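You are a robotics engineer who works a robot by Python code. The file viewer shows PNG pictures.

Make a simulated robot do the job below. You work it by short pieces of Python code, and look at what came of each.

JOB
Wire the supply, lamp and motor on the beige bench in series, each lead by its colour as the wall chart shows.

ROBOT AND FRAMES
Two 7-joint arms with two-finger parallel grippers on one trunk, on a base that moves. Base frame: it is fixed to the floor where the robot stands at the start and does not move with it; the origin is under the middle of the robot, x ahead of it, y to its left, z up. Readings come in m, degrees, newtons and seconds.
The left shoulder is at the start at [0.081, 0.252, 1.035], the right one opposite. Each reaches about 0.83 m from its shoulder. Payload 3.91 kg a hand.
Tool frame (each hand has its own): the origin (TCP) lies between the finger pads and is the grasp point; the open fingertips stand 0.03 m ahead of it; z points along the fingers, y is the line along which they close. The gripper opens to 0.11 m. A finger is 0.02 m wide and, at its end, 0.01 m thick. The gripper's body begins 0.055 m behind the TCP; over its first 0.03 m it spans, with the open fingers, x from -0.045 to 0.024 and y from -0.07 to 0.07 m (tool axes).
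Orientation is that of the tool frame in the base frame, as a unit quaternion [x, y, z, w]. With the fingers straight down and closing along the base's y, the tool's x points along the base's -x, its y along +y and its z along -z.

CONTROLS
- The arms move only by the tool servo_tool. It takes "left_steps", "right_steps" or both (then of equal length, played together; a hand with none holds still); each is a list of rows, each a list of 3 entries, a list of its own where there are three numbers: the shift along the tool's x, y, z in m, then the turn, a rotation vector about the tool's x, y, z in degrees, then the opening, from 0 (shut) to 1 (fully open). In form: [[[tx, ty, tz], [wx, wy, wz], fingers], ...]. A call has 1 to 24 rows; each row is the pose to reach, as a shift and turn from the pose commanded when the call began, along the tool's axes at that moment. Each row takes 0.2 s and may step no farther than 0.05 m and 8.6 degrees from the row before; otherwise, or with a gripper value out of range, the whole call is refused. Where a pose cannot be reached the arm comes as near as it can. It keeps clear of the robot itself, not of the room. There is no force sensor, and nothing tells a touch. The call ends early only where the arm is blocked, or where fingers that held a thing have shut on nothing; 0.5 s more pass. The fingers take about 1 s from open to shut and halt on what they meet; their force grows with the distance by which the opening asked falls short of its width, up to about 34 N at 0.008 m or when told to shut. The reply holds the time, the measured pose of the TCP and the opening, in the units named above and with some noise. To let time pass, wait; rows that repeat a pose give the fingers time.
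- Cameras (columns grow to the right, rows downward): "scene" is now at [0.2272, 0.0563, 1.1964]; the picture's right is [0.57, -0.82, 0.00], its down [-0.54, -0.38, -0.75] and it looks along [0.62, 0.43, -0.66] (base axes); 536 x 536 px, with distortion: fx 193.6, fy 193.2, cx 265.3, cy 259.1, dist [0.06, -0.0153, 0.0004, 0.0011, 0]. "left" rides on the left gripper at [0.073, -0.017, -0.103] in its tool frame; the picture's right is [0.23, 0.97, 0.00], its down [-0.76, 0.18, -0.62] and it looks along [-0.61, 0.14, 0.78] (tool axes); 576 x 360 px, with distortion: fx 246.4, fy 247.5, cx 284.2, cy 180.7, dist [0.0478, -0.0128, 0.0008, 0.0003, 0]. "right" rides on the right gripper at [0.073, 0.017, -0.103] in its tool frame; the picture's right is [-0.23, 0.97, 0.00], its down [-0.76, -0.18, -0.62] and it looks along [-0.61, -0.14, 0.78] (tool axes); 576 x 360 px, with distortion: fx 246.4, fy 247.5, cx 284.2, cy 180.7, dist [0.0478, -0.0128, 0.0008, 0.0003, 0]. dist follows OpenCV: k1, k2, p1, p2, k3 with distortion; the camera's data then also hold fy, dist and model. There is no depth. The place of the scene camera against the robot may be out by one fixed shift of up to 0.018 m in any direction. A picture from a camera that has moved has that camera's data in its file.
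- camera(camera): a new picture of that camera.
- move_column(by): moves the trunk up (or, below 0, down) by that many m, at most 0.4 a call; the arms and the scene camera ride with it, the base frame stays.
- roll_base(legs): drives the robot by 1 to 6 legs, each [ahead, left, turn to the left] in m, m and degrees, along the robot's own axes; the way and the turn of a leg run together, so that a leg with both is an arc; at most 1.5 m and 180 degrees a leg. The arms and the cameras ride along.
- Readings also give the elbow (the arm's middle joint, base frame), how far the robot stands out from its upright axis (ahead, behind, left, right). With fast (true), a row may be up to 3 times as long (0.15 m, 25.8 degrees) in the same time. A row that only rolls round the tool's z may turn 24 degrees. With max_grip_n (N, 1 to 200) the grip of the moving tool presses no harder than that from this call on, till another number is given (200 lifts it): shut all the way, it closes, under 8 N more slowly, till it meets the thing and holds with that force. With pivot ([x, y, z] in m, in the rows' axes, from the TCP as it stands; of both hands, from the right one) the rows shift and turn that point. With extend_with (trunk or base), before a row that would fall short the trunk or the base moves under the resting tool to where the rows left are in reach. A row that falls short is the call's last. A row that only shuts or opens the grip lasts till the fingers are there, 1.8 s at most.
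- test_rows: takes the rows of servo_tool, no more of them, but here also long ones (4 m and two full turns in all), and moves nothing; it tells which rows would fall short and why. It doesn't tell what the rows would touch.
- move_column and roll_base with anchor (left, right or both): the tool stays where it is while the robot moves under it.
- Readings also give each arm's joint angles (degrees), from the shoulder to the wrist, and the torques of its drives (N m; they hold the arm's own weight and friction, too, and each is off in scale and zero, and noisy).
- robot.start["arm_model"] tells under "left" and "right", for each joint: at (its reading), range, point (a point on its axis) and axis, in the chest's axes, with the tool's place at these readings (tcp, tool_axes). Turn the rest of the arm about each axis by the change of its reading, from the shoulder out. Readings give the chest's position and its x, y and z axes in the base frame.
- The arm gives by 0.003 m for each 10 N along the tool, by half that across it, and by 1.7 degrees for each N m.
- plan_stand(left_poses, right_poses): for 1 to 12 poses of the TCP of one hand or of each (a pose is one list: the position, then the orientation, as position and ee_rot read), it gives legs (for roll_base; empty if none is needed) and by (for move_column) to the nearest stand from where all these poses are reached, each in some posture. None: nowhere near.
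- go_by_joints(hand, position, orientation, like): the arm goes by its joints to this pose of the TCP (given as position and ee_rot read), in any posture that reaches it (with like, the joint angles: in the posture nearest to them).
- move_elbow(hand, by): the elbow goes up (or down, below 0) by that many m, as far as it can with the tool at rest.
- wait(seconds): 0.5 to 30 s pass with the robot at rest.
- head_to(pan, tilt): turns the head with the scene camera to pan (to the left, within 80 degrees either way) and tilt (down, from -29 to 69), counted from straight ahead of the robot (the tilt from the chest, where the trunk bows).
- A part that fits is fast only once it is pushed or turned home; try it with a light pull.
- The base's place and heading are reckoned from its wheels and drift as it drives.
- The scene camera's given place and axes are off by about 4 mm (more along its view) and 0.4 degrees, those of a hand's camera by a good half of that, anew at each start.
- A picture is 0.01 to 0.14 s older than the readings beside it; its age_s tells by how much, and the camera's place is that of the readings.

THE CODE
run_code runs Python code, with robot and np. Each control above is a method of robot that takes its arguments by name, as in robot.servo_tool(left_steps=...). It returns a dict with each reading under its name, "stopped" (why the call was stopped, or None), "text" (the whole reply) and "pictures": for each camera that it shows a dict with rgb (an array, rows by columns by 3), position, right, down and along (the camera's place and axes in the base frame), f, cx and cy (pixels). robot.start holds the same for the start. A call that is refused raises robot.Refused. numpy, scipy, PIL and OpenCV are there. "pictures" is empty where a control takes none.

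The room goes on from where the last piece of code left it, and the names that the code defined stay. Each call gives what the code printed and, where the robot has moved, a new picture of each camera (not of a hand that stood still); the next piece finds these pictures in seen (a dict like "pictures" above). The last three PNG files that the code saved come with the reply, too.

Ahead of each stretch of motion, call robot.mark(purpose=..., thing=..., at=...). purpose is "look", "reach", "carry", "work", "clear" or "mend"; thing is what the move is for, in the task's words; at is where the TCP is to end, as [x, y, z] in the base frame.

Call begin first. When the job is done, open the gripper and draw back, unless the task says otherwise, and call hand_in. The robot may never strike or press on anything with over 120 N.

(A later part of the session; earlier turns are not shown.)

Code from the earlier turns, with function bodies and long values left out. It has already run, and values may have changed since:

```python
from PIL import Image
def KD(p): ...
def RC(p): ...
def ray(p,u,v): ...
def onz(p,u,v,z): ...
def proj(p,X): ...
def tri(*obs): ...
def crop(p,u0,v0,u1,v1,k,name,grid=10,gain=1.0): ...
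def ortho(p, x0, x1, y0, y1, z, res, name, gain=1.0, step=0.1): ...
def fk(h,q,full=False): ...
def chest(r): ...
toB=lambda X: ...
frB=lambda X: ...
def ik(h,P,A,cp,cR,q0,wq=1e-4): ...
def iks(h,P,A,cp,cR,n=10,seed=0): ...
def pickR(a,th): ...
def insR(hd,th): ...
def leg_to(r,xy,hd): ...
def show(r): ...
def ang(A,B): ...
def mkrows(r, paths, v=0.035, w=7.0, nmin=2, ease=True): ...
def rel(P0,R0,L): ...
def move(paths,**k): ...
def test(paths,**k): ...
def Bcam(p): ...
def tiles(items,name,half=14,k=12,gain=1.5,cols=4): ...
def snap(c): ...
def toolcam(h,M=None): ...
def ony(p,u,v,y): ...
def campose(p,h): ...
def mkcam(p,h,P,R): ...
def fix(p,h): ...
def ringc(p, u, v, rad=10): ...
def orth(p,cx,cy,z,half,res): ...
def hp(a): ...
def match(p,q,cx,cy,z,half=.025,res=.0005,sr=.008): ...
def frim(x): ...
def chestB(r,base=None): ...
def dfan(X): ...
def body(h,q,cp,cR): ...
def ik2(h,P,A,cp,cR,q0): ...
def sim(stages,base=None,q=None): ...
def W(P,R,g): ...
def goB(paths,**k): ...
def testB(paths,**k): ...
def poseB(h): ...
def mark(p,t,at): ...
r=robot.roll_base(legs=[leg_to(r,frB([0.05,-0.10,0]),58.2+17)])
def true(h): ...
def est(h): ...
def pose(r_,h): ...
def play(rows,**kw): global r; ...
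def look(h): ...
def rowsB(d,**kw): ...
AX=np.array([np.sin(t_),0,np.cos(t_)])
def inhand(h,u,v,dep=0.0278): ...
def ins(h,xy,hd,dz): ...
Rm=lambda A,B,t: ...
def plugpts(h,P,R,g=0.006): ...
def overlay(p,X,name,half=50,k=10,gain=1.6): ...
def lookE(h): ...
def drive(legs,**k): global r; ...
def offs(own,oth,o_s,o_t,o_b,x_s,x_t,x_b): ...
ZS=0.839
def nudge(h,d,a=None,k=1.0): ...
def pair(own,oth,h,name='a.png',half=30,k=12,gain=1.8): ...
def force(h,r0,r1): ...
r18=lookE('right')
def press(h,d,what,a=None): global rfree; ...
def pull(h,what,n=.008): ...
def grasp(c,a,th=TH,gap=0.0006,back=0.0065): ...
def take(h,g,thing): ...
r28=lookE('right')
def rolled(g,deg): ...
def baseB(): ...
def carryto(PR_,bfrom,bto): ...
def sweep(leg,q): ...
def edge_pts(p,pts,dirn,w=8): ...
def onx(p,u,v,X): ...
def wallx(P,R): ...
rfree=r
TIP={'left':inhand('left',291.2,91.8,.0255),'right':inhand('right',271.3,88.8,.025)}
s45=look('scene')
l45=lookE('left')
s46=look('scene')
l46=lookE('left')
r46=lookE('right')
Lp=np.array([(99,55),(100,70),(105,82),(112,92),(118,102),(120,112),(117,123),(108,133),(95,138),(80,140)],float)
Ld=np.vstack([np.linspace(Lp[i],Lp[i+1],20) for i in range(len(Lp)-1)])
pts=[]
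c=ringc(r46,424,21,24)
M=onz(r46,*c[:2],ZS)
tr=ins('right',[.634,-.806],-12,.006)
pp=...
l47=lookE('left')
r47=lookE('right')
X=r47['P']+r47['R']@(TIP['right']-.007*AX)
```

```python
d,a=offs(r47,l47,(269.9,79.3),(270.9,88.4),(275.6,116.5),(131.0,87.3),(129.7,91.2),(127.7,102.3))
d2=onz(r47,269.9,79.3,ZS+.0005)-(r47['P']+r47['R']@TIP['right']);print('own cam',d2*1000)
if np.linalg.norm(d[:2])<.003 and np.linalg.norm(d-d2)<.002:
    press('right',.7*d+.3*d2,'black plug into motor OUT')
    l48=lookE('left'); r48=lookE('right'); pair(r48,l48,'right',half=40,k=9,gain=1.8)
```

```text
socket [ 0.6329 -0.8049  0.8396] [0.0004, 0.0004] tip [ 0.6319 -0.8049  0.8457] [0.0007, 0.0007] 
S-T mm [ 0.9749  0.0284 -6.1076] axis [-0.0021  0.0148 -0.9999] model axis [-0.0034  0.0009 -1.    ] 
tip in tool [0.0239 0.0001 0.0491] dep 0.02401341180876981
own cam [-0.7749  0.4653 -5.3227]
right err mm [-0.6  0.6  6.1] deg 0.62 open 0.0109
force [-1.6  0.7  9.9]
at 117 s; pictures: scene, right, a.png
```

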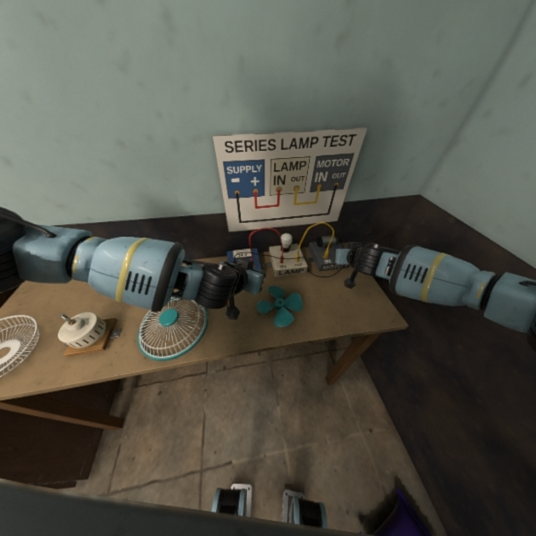

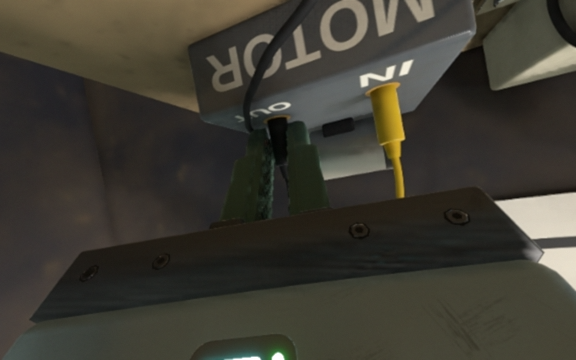

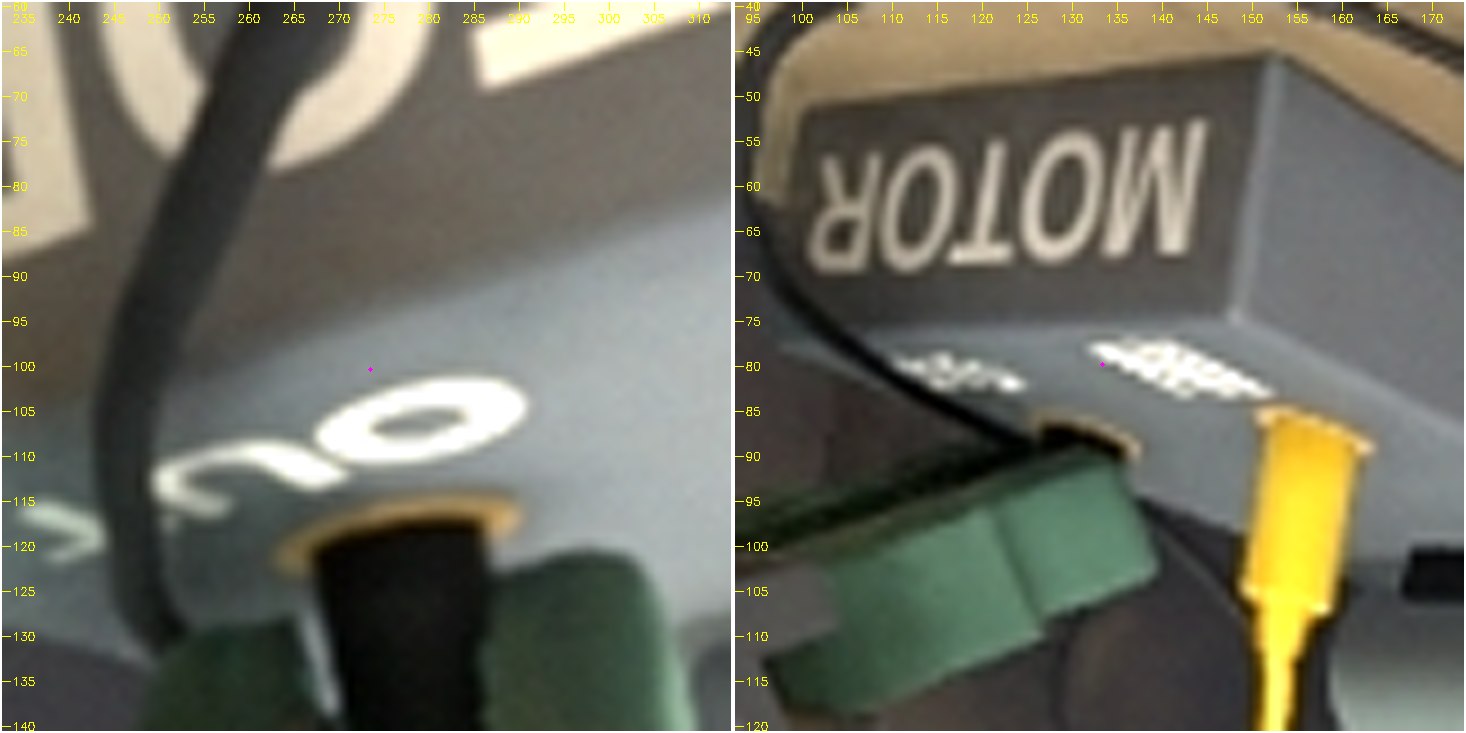

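```python
Pa,R=nudge('right',[0,0,-.0022]);Pb,_=nudge('right',[0,0,.003]);Pc,_=nudge('right',[0,0,.0072])
mark('work','black plug in motor OUT: press home and light pull',Pc)
rowsB({'right':[(Pa,R,0),(Pa,R,0),(Pb,R,0),(Pc,R,0)]})
print('force',force('right',rfree,r))
l49=lookE('left'); r49=lookE('right')
tiles([(r48,276,118),(r49,276,118),(r18,276,118),(r28,276,118)],'a.png',half=22,k=12,cols=2,gain=1.9)
crop(l49,60,0,300,210,5,'b.png',gain=2)
```

```text
right err mm [-1.2  1.  -1.3] deg 0.28 open 0.0109
force [ 5.3  0.4 -3.4]
at 118 s; pictures: scene, a.png, b.png
```

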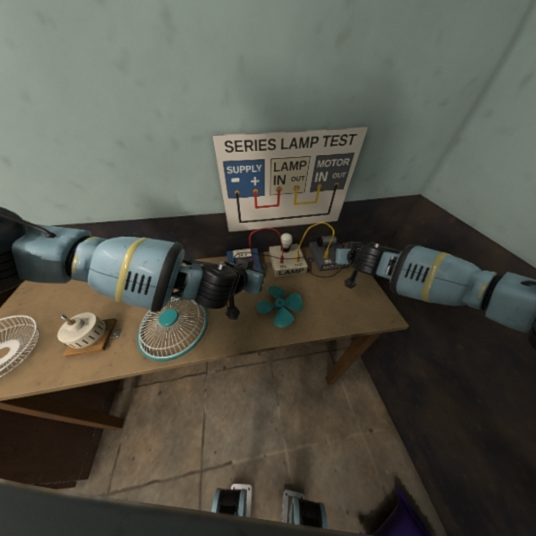

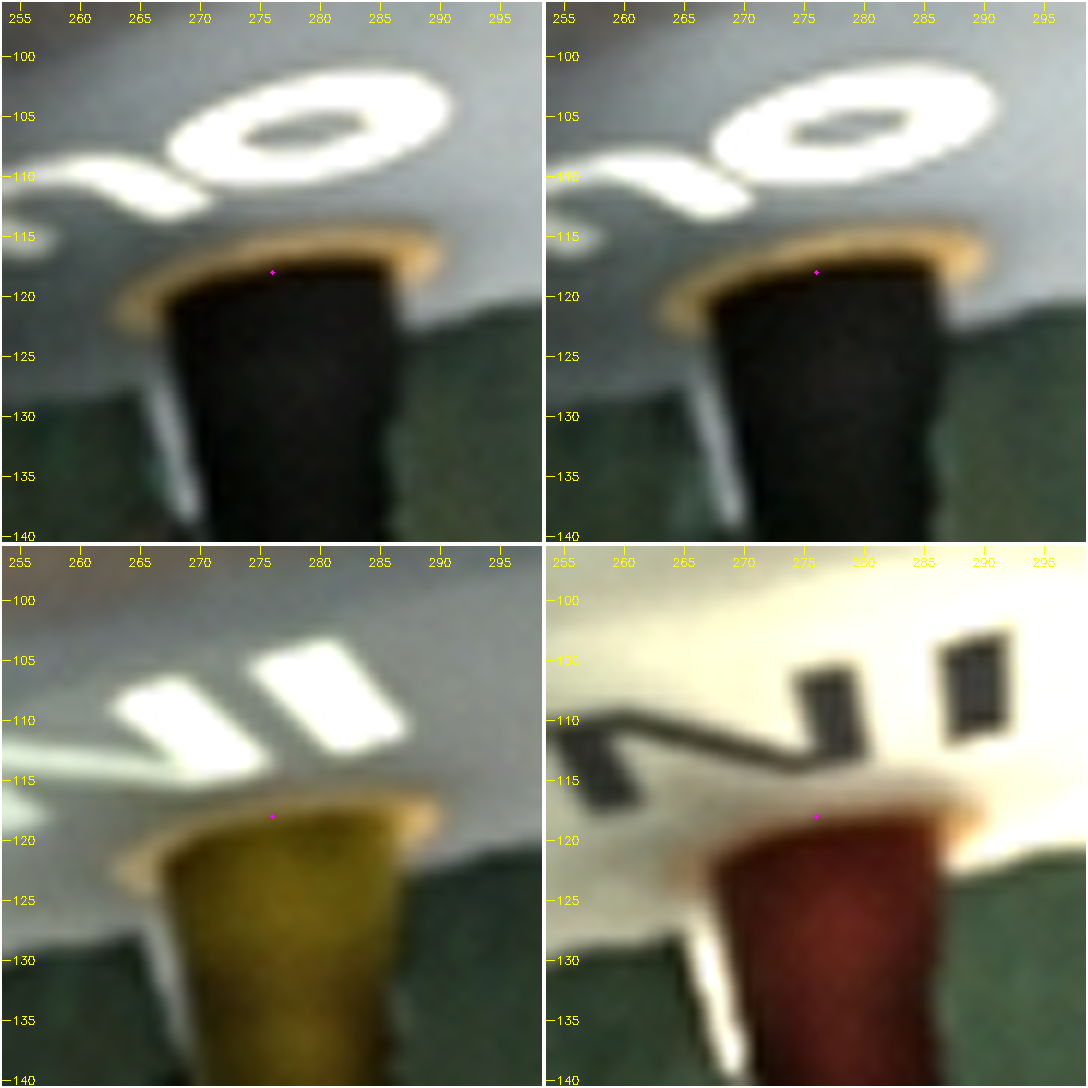

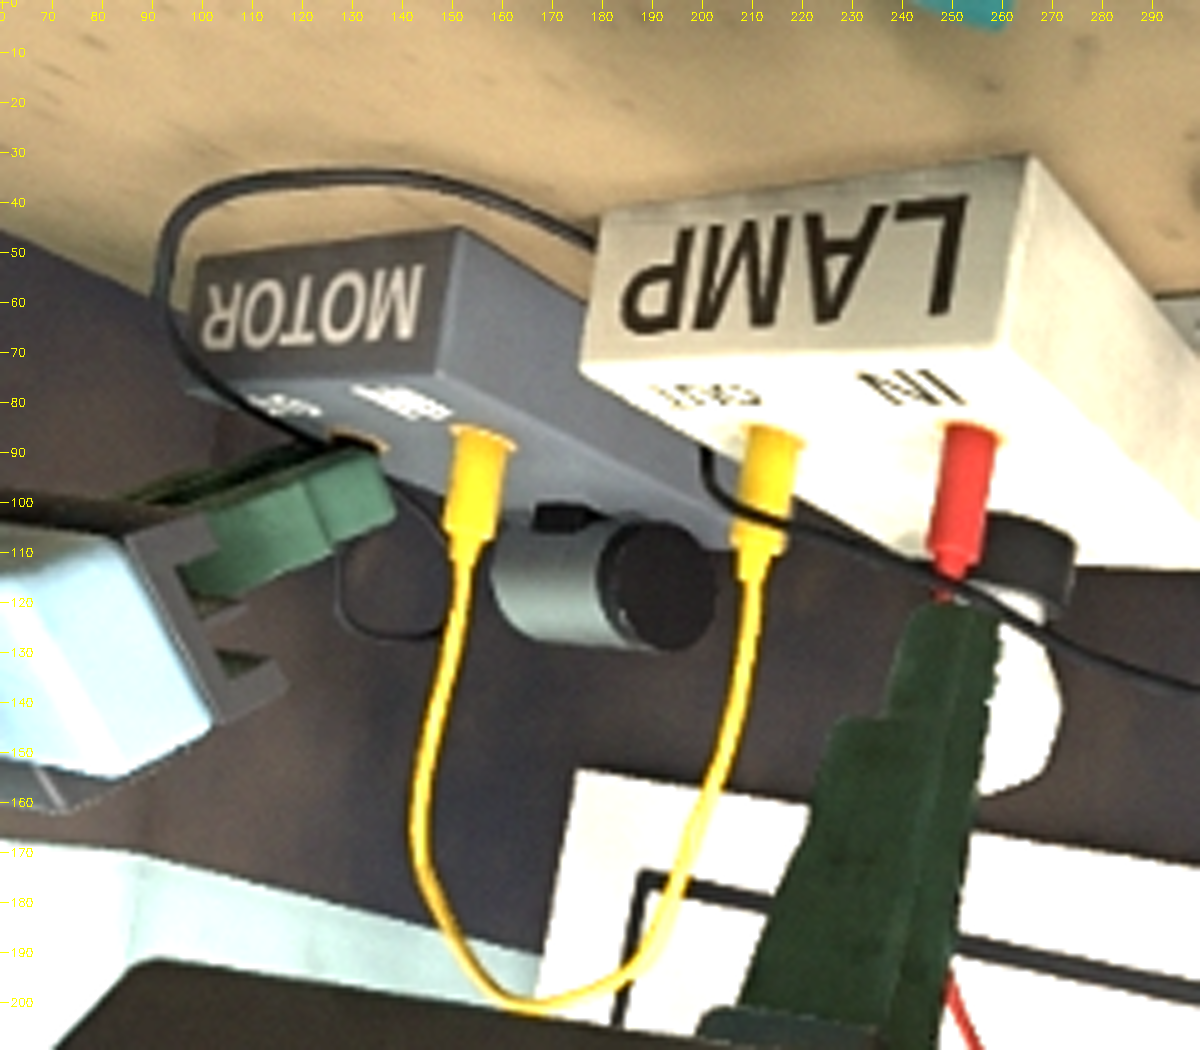

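```python
P0,R=nudge('right',[0,0,-.0012]);PL,RL=nudge('left',[0,0,0])
fR=([.47,-.735,.985],insR(0,46));fL=([.45,-.43,.99],insR(-18,46))
pp={'right':[(P0-.045*R[:,2],R,.25),(*fR,1.0)],'left':[(PL-.025*RL[:,2],RL,.35),(*fL,1.0)]}
q=sim([{h:pp[h][i] for h in pp} for i in range(2)])
if testB(pp):
    mark('clear','black plug in motor OUT',fR[0])
    rowsB({'right':[(P0,R,0.0),(P0,R,0.22)]})
    goB(pp,v=.02); show(r)
s50=look('scene');l50=lookE('left'); r50=lookE('right')
def flip(p,u0,v0,u1,v1,k,name,g):
    crop(p,u0,v0,u1,v1,k,name,grid=0,gain=g);Image.open(name).rotate(180).save(name)
flip(l50,30,0,420,190,3.5,'a.png',1.7);flip(r50,150,0,576,190,3.4,'b.png',1.6);crop(s50,40,110,430,400,3.6,'c.png',gain=1.5,grid=0)
```

```text
{'err': 0.0, 'fan': 0.412, 'wallX': 0.602, 'arms': 0.246, 'minY': -0.957}
     right [  96.   37. -100.   82.   26.  -43.   78.] elbow [ 0.17 -0.9   1.12] wrist [ 0.43 -0.76  1.02]
     left [ 112.   34. -117.  118.   20.  -56.   95.] elbow [ 0.4  -0.08  1.19] wrist [ 0.38 -0.36  1.07]
{'err': 0.0, 'fan': 0.414, 'wallX': 0.559, 'arms': 0.22, 'minY': -1.007}
     right [ 107.   50. -102.  114.   40.  -54.   69.] elbow [ 0.12 -0.95  1.18] wrist [ 0.33 -0.73  1.12]
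     left [ 116.   30. -111.  128.   36.  -81.  106.] elbow [ 0.4  -0.11  1.22] wrist [ 0.32 -0.39  1.12]
every row is in reach
right err mm [-0.7 -0.4  1.4] deg 0.29 open 0.0243
right err mm [-1.  -0.7  1.6] deg 0.07 open 0.1096
left err mm [-0.3  0.9  0.8] deg 0.34 open 0.1095
t 121.3 stopped None
left B [ 0.4501 -0.4296  0.9909] open 0.1095 q [116.1, 30.7, -111.3, 128.7, 35.9, -81.0, 105.7] elbowB [ 0.4037 -0.1038  1.2188]
right B [ 0.4692 -0.7356  0.9872] open 0.1096 q [109.3, 50.1, -103.1, 114.6, 40.3, -53.9, 69.8] elbowB [ 0.1234 -0.9492  1.1855]
baseB [-0.0276 -0.4045] -14.6 chestB [-0.0043 -0.4118  1.2028] out [0.609, 0.28, 0.469, 0.559] trunk [-0.455, 0.059]
at 121 s; pictures: scene, right, left, a.png, b.png, c.png
```

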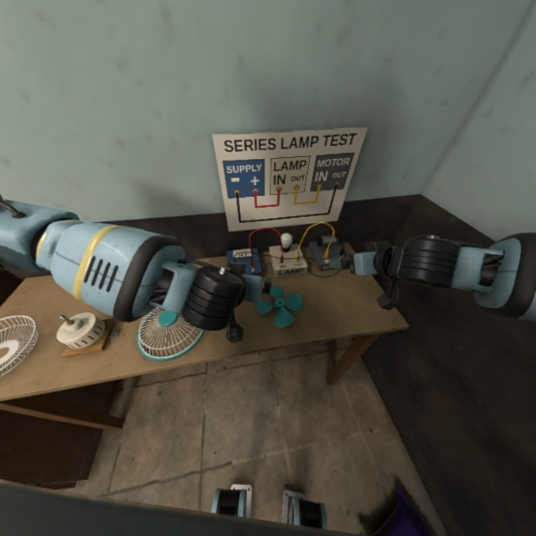

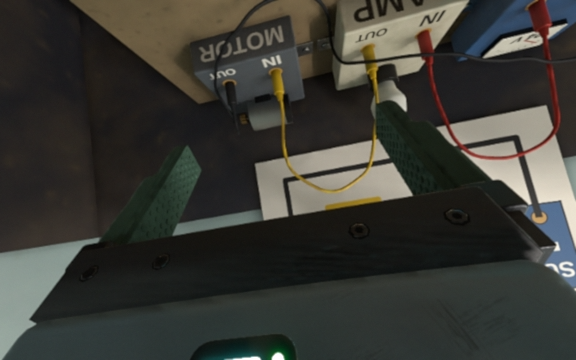

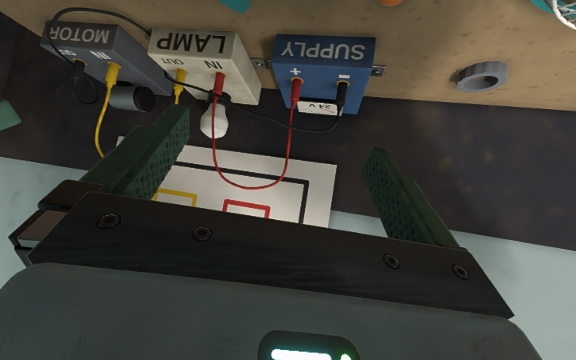

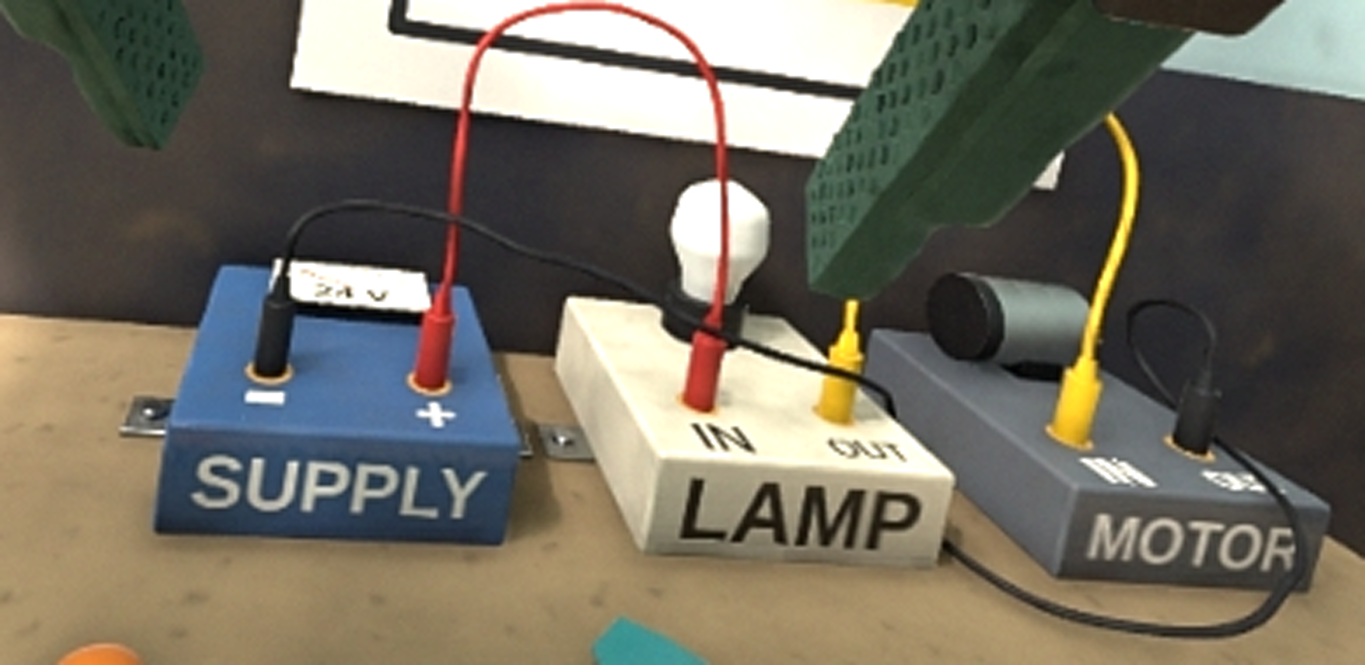

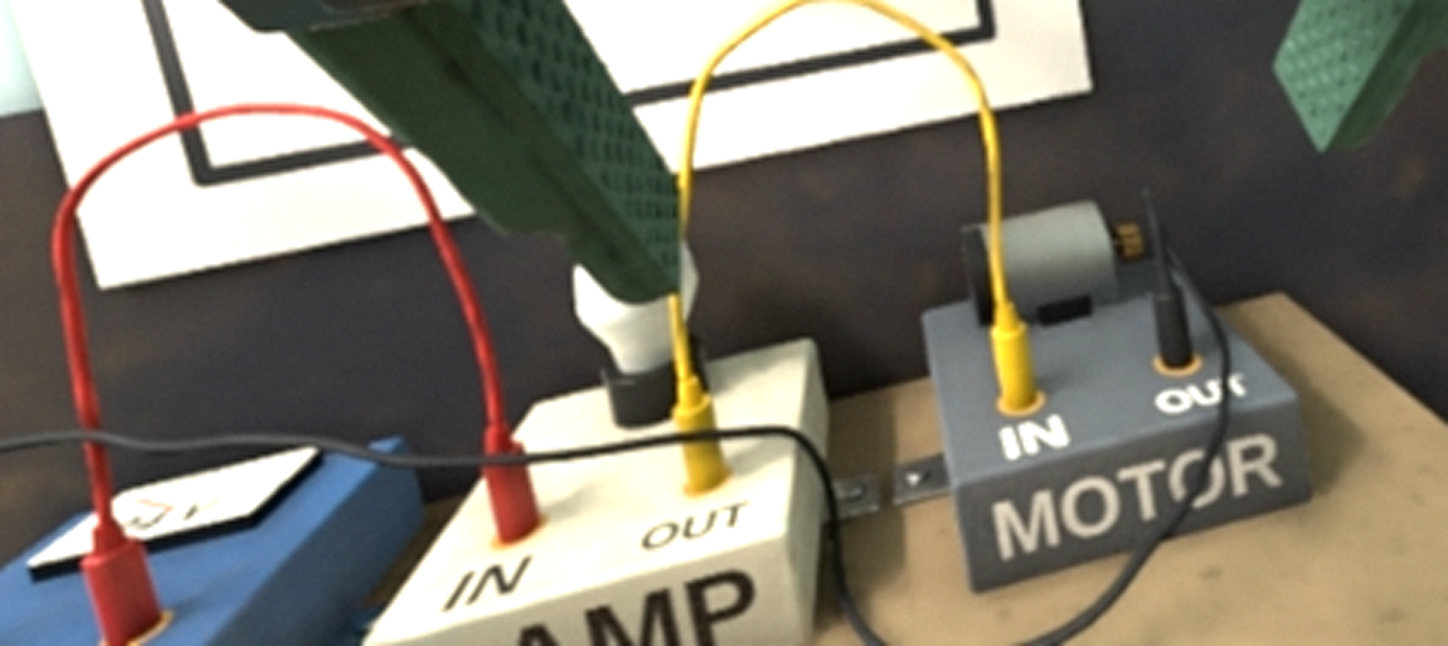

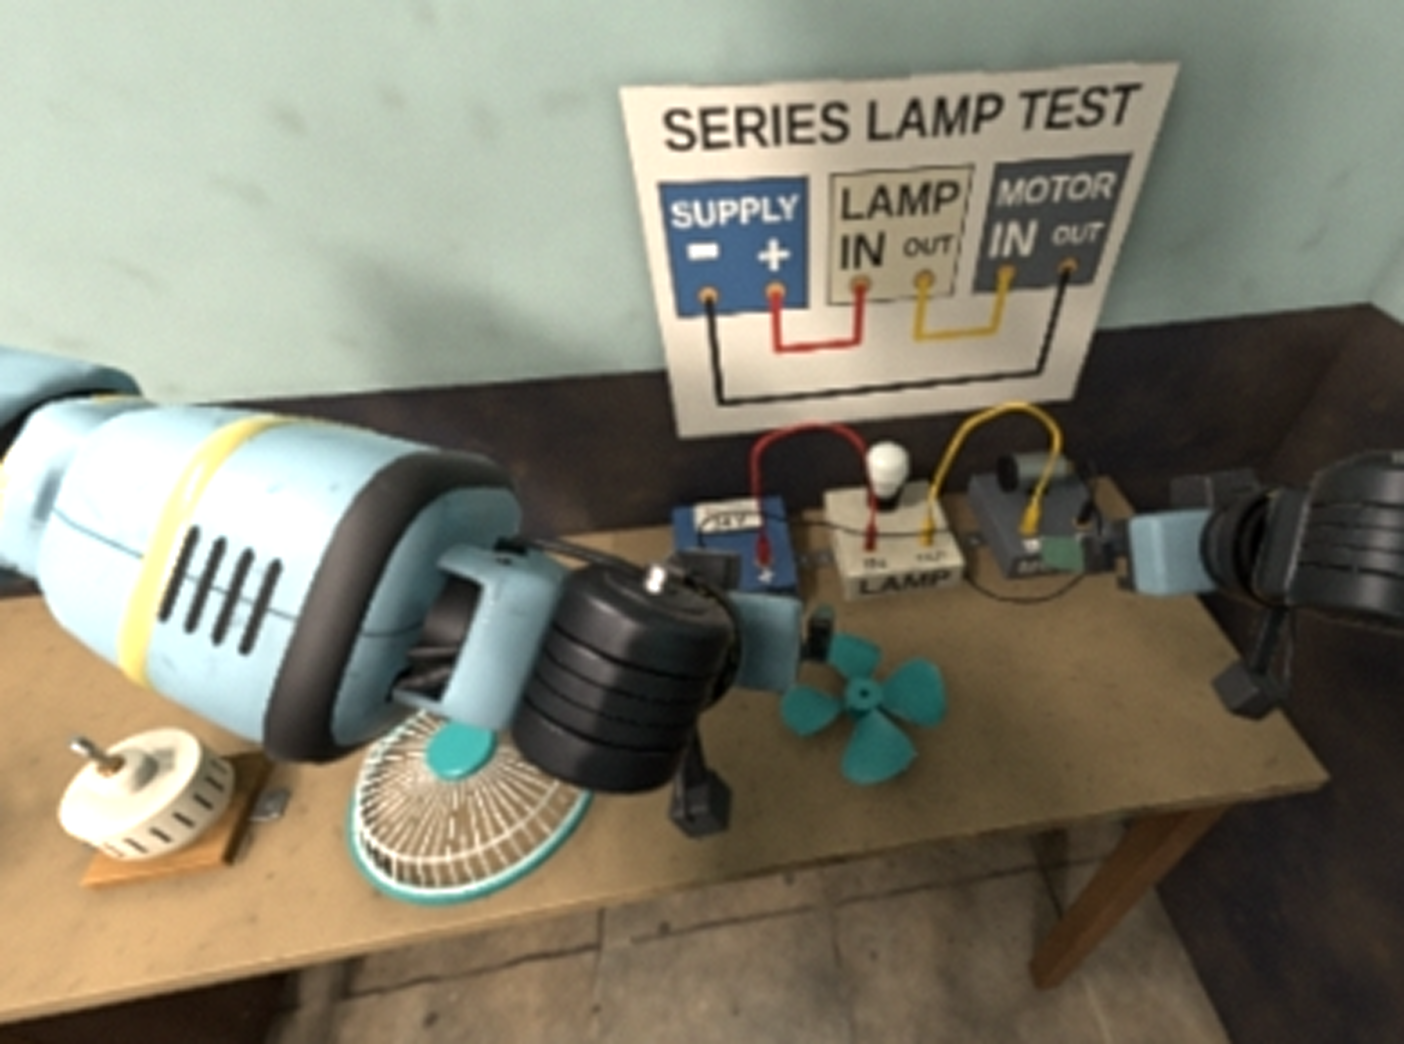

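Request:
hand_in()

```text
Handed in.
```

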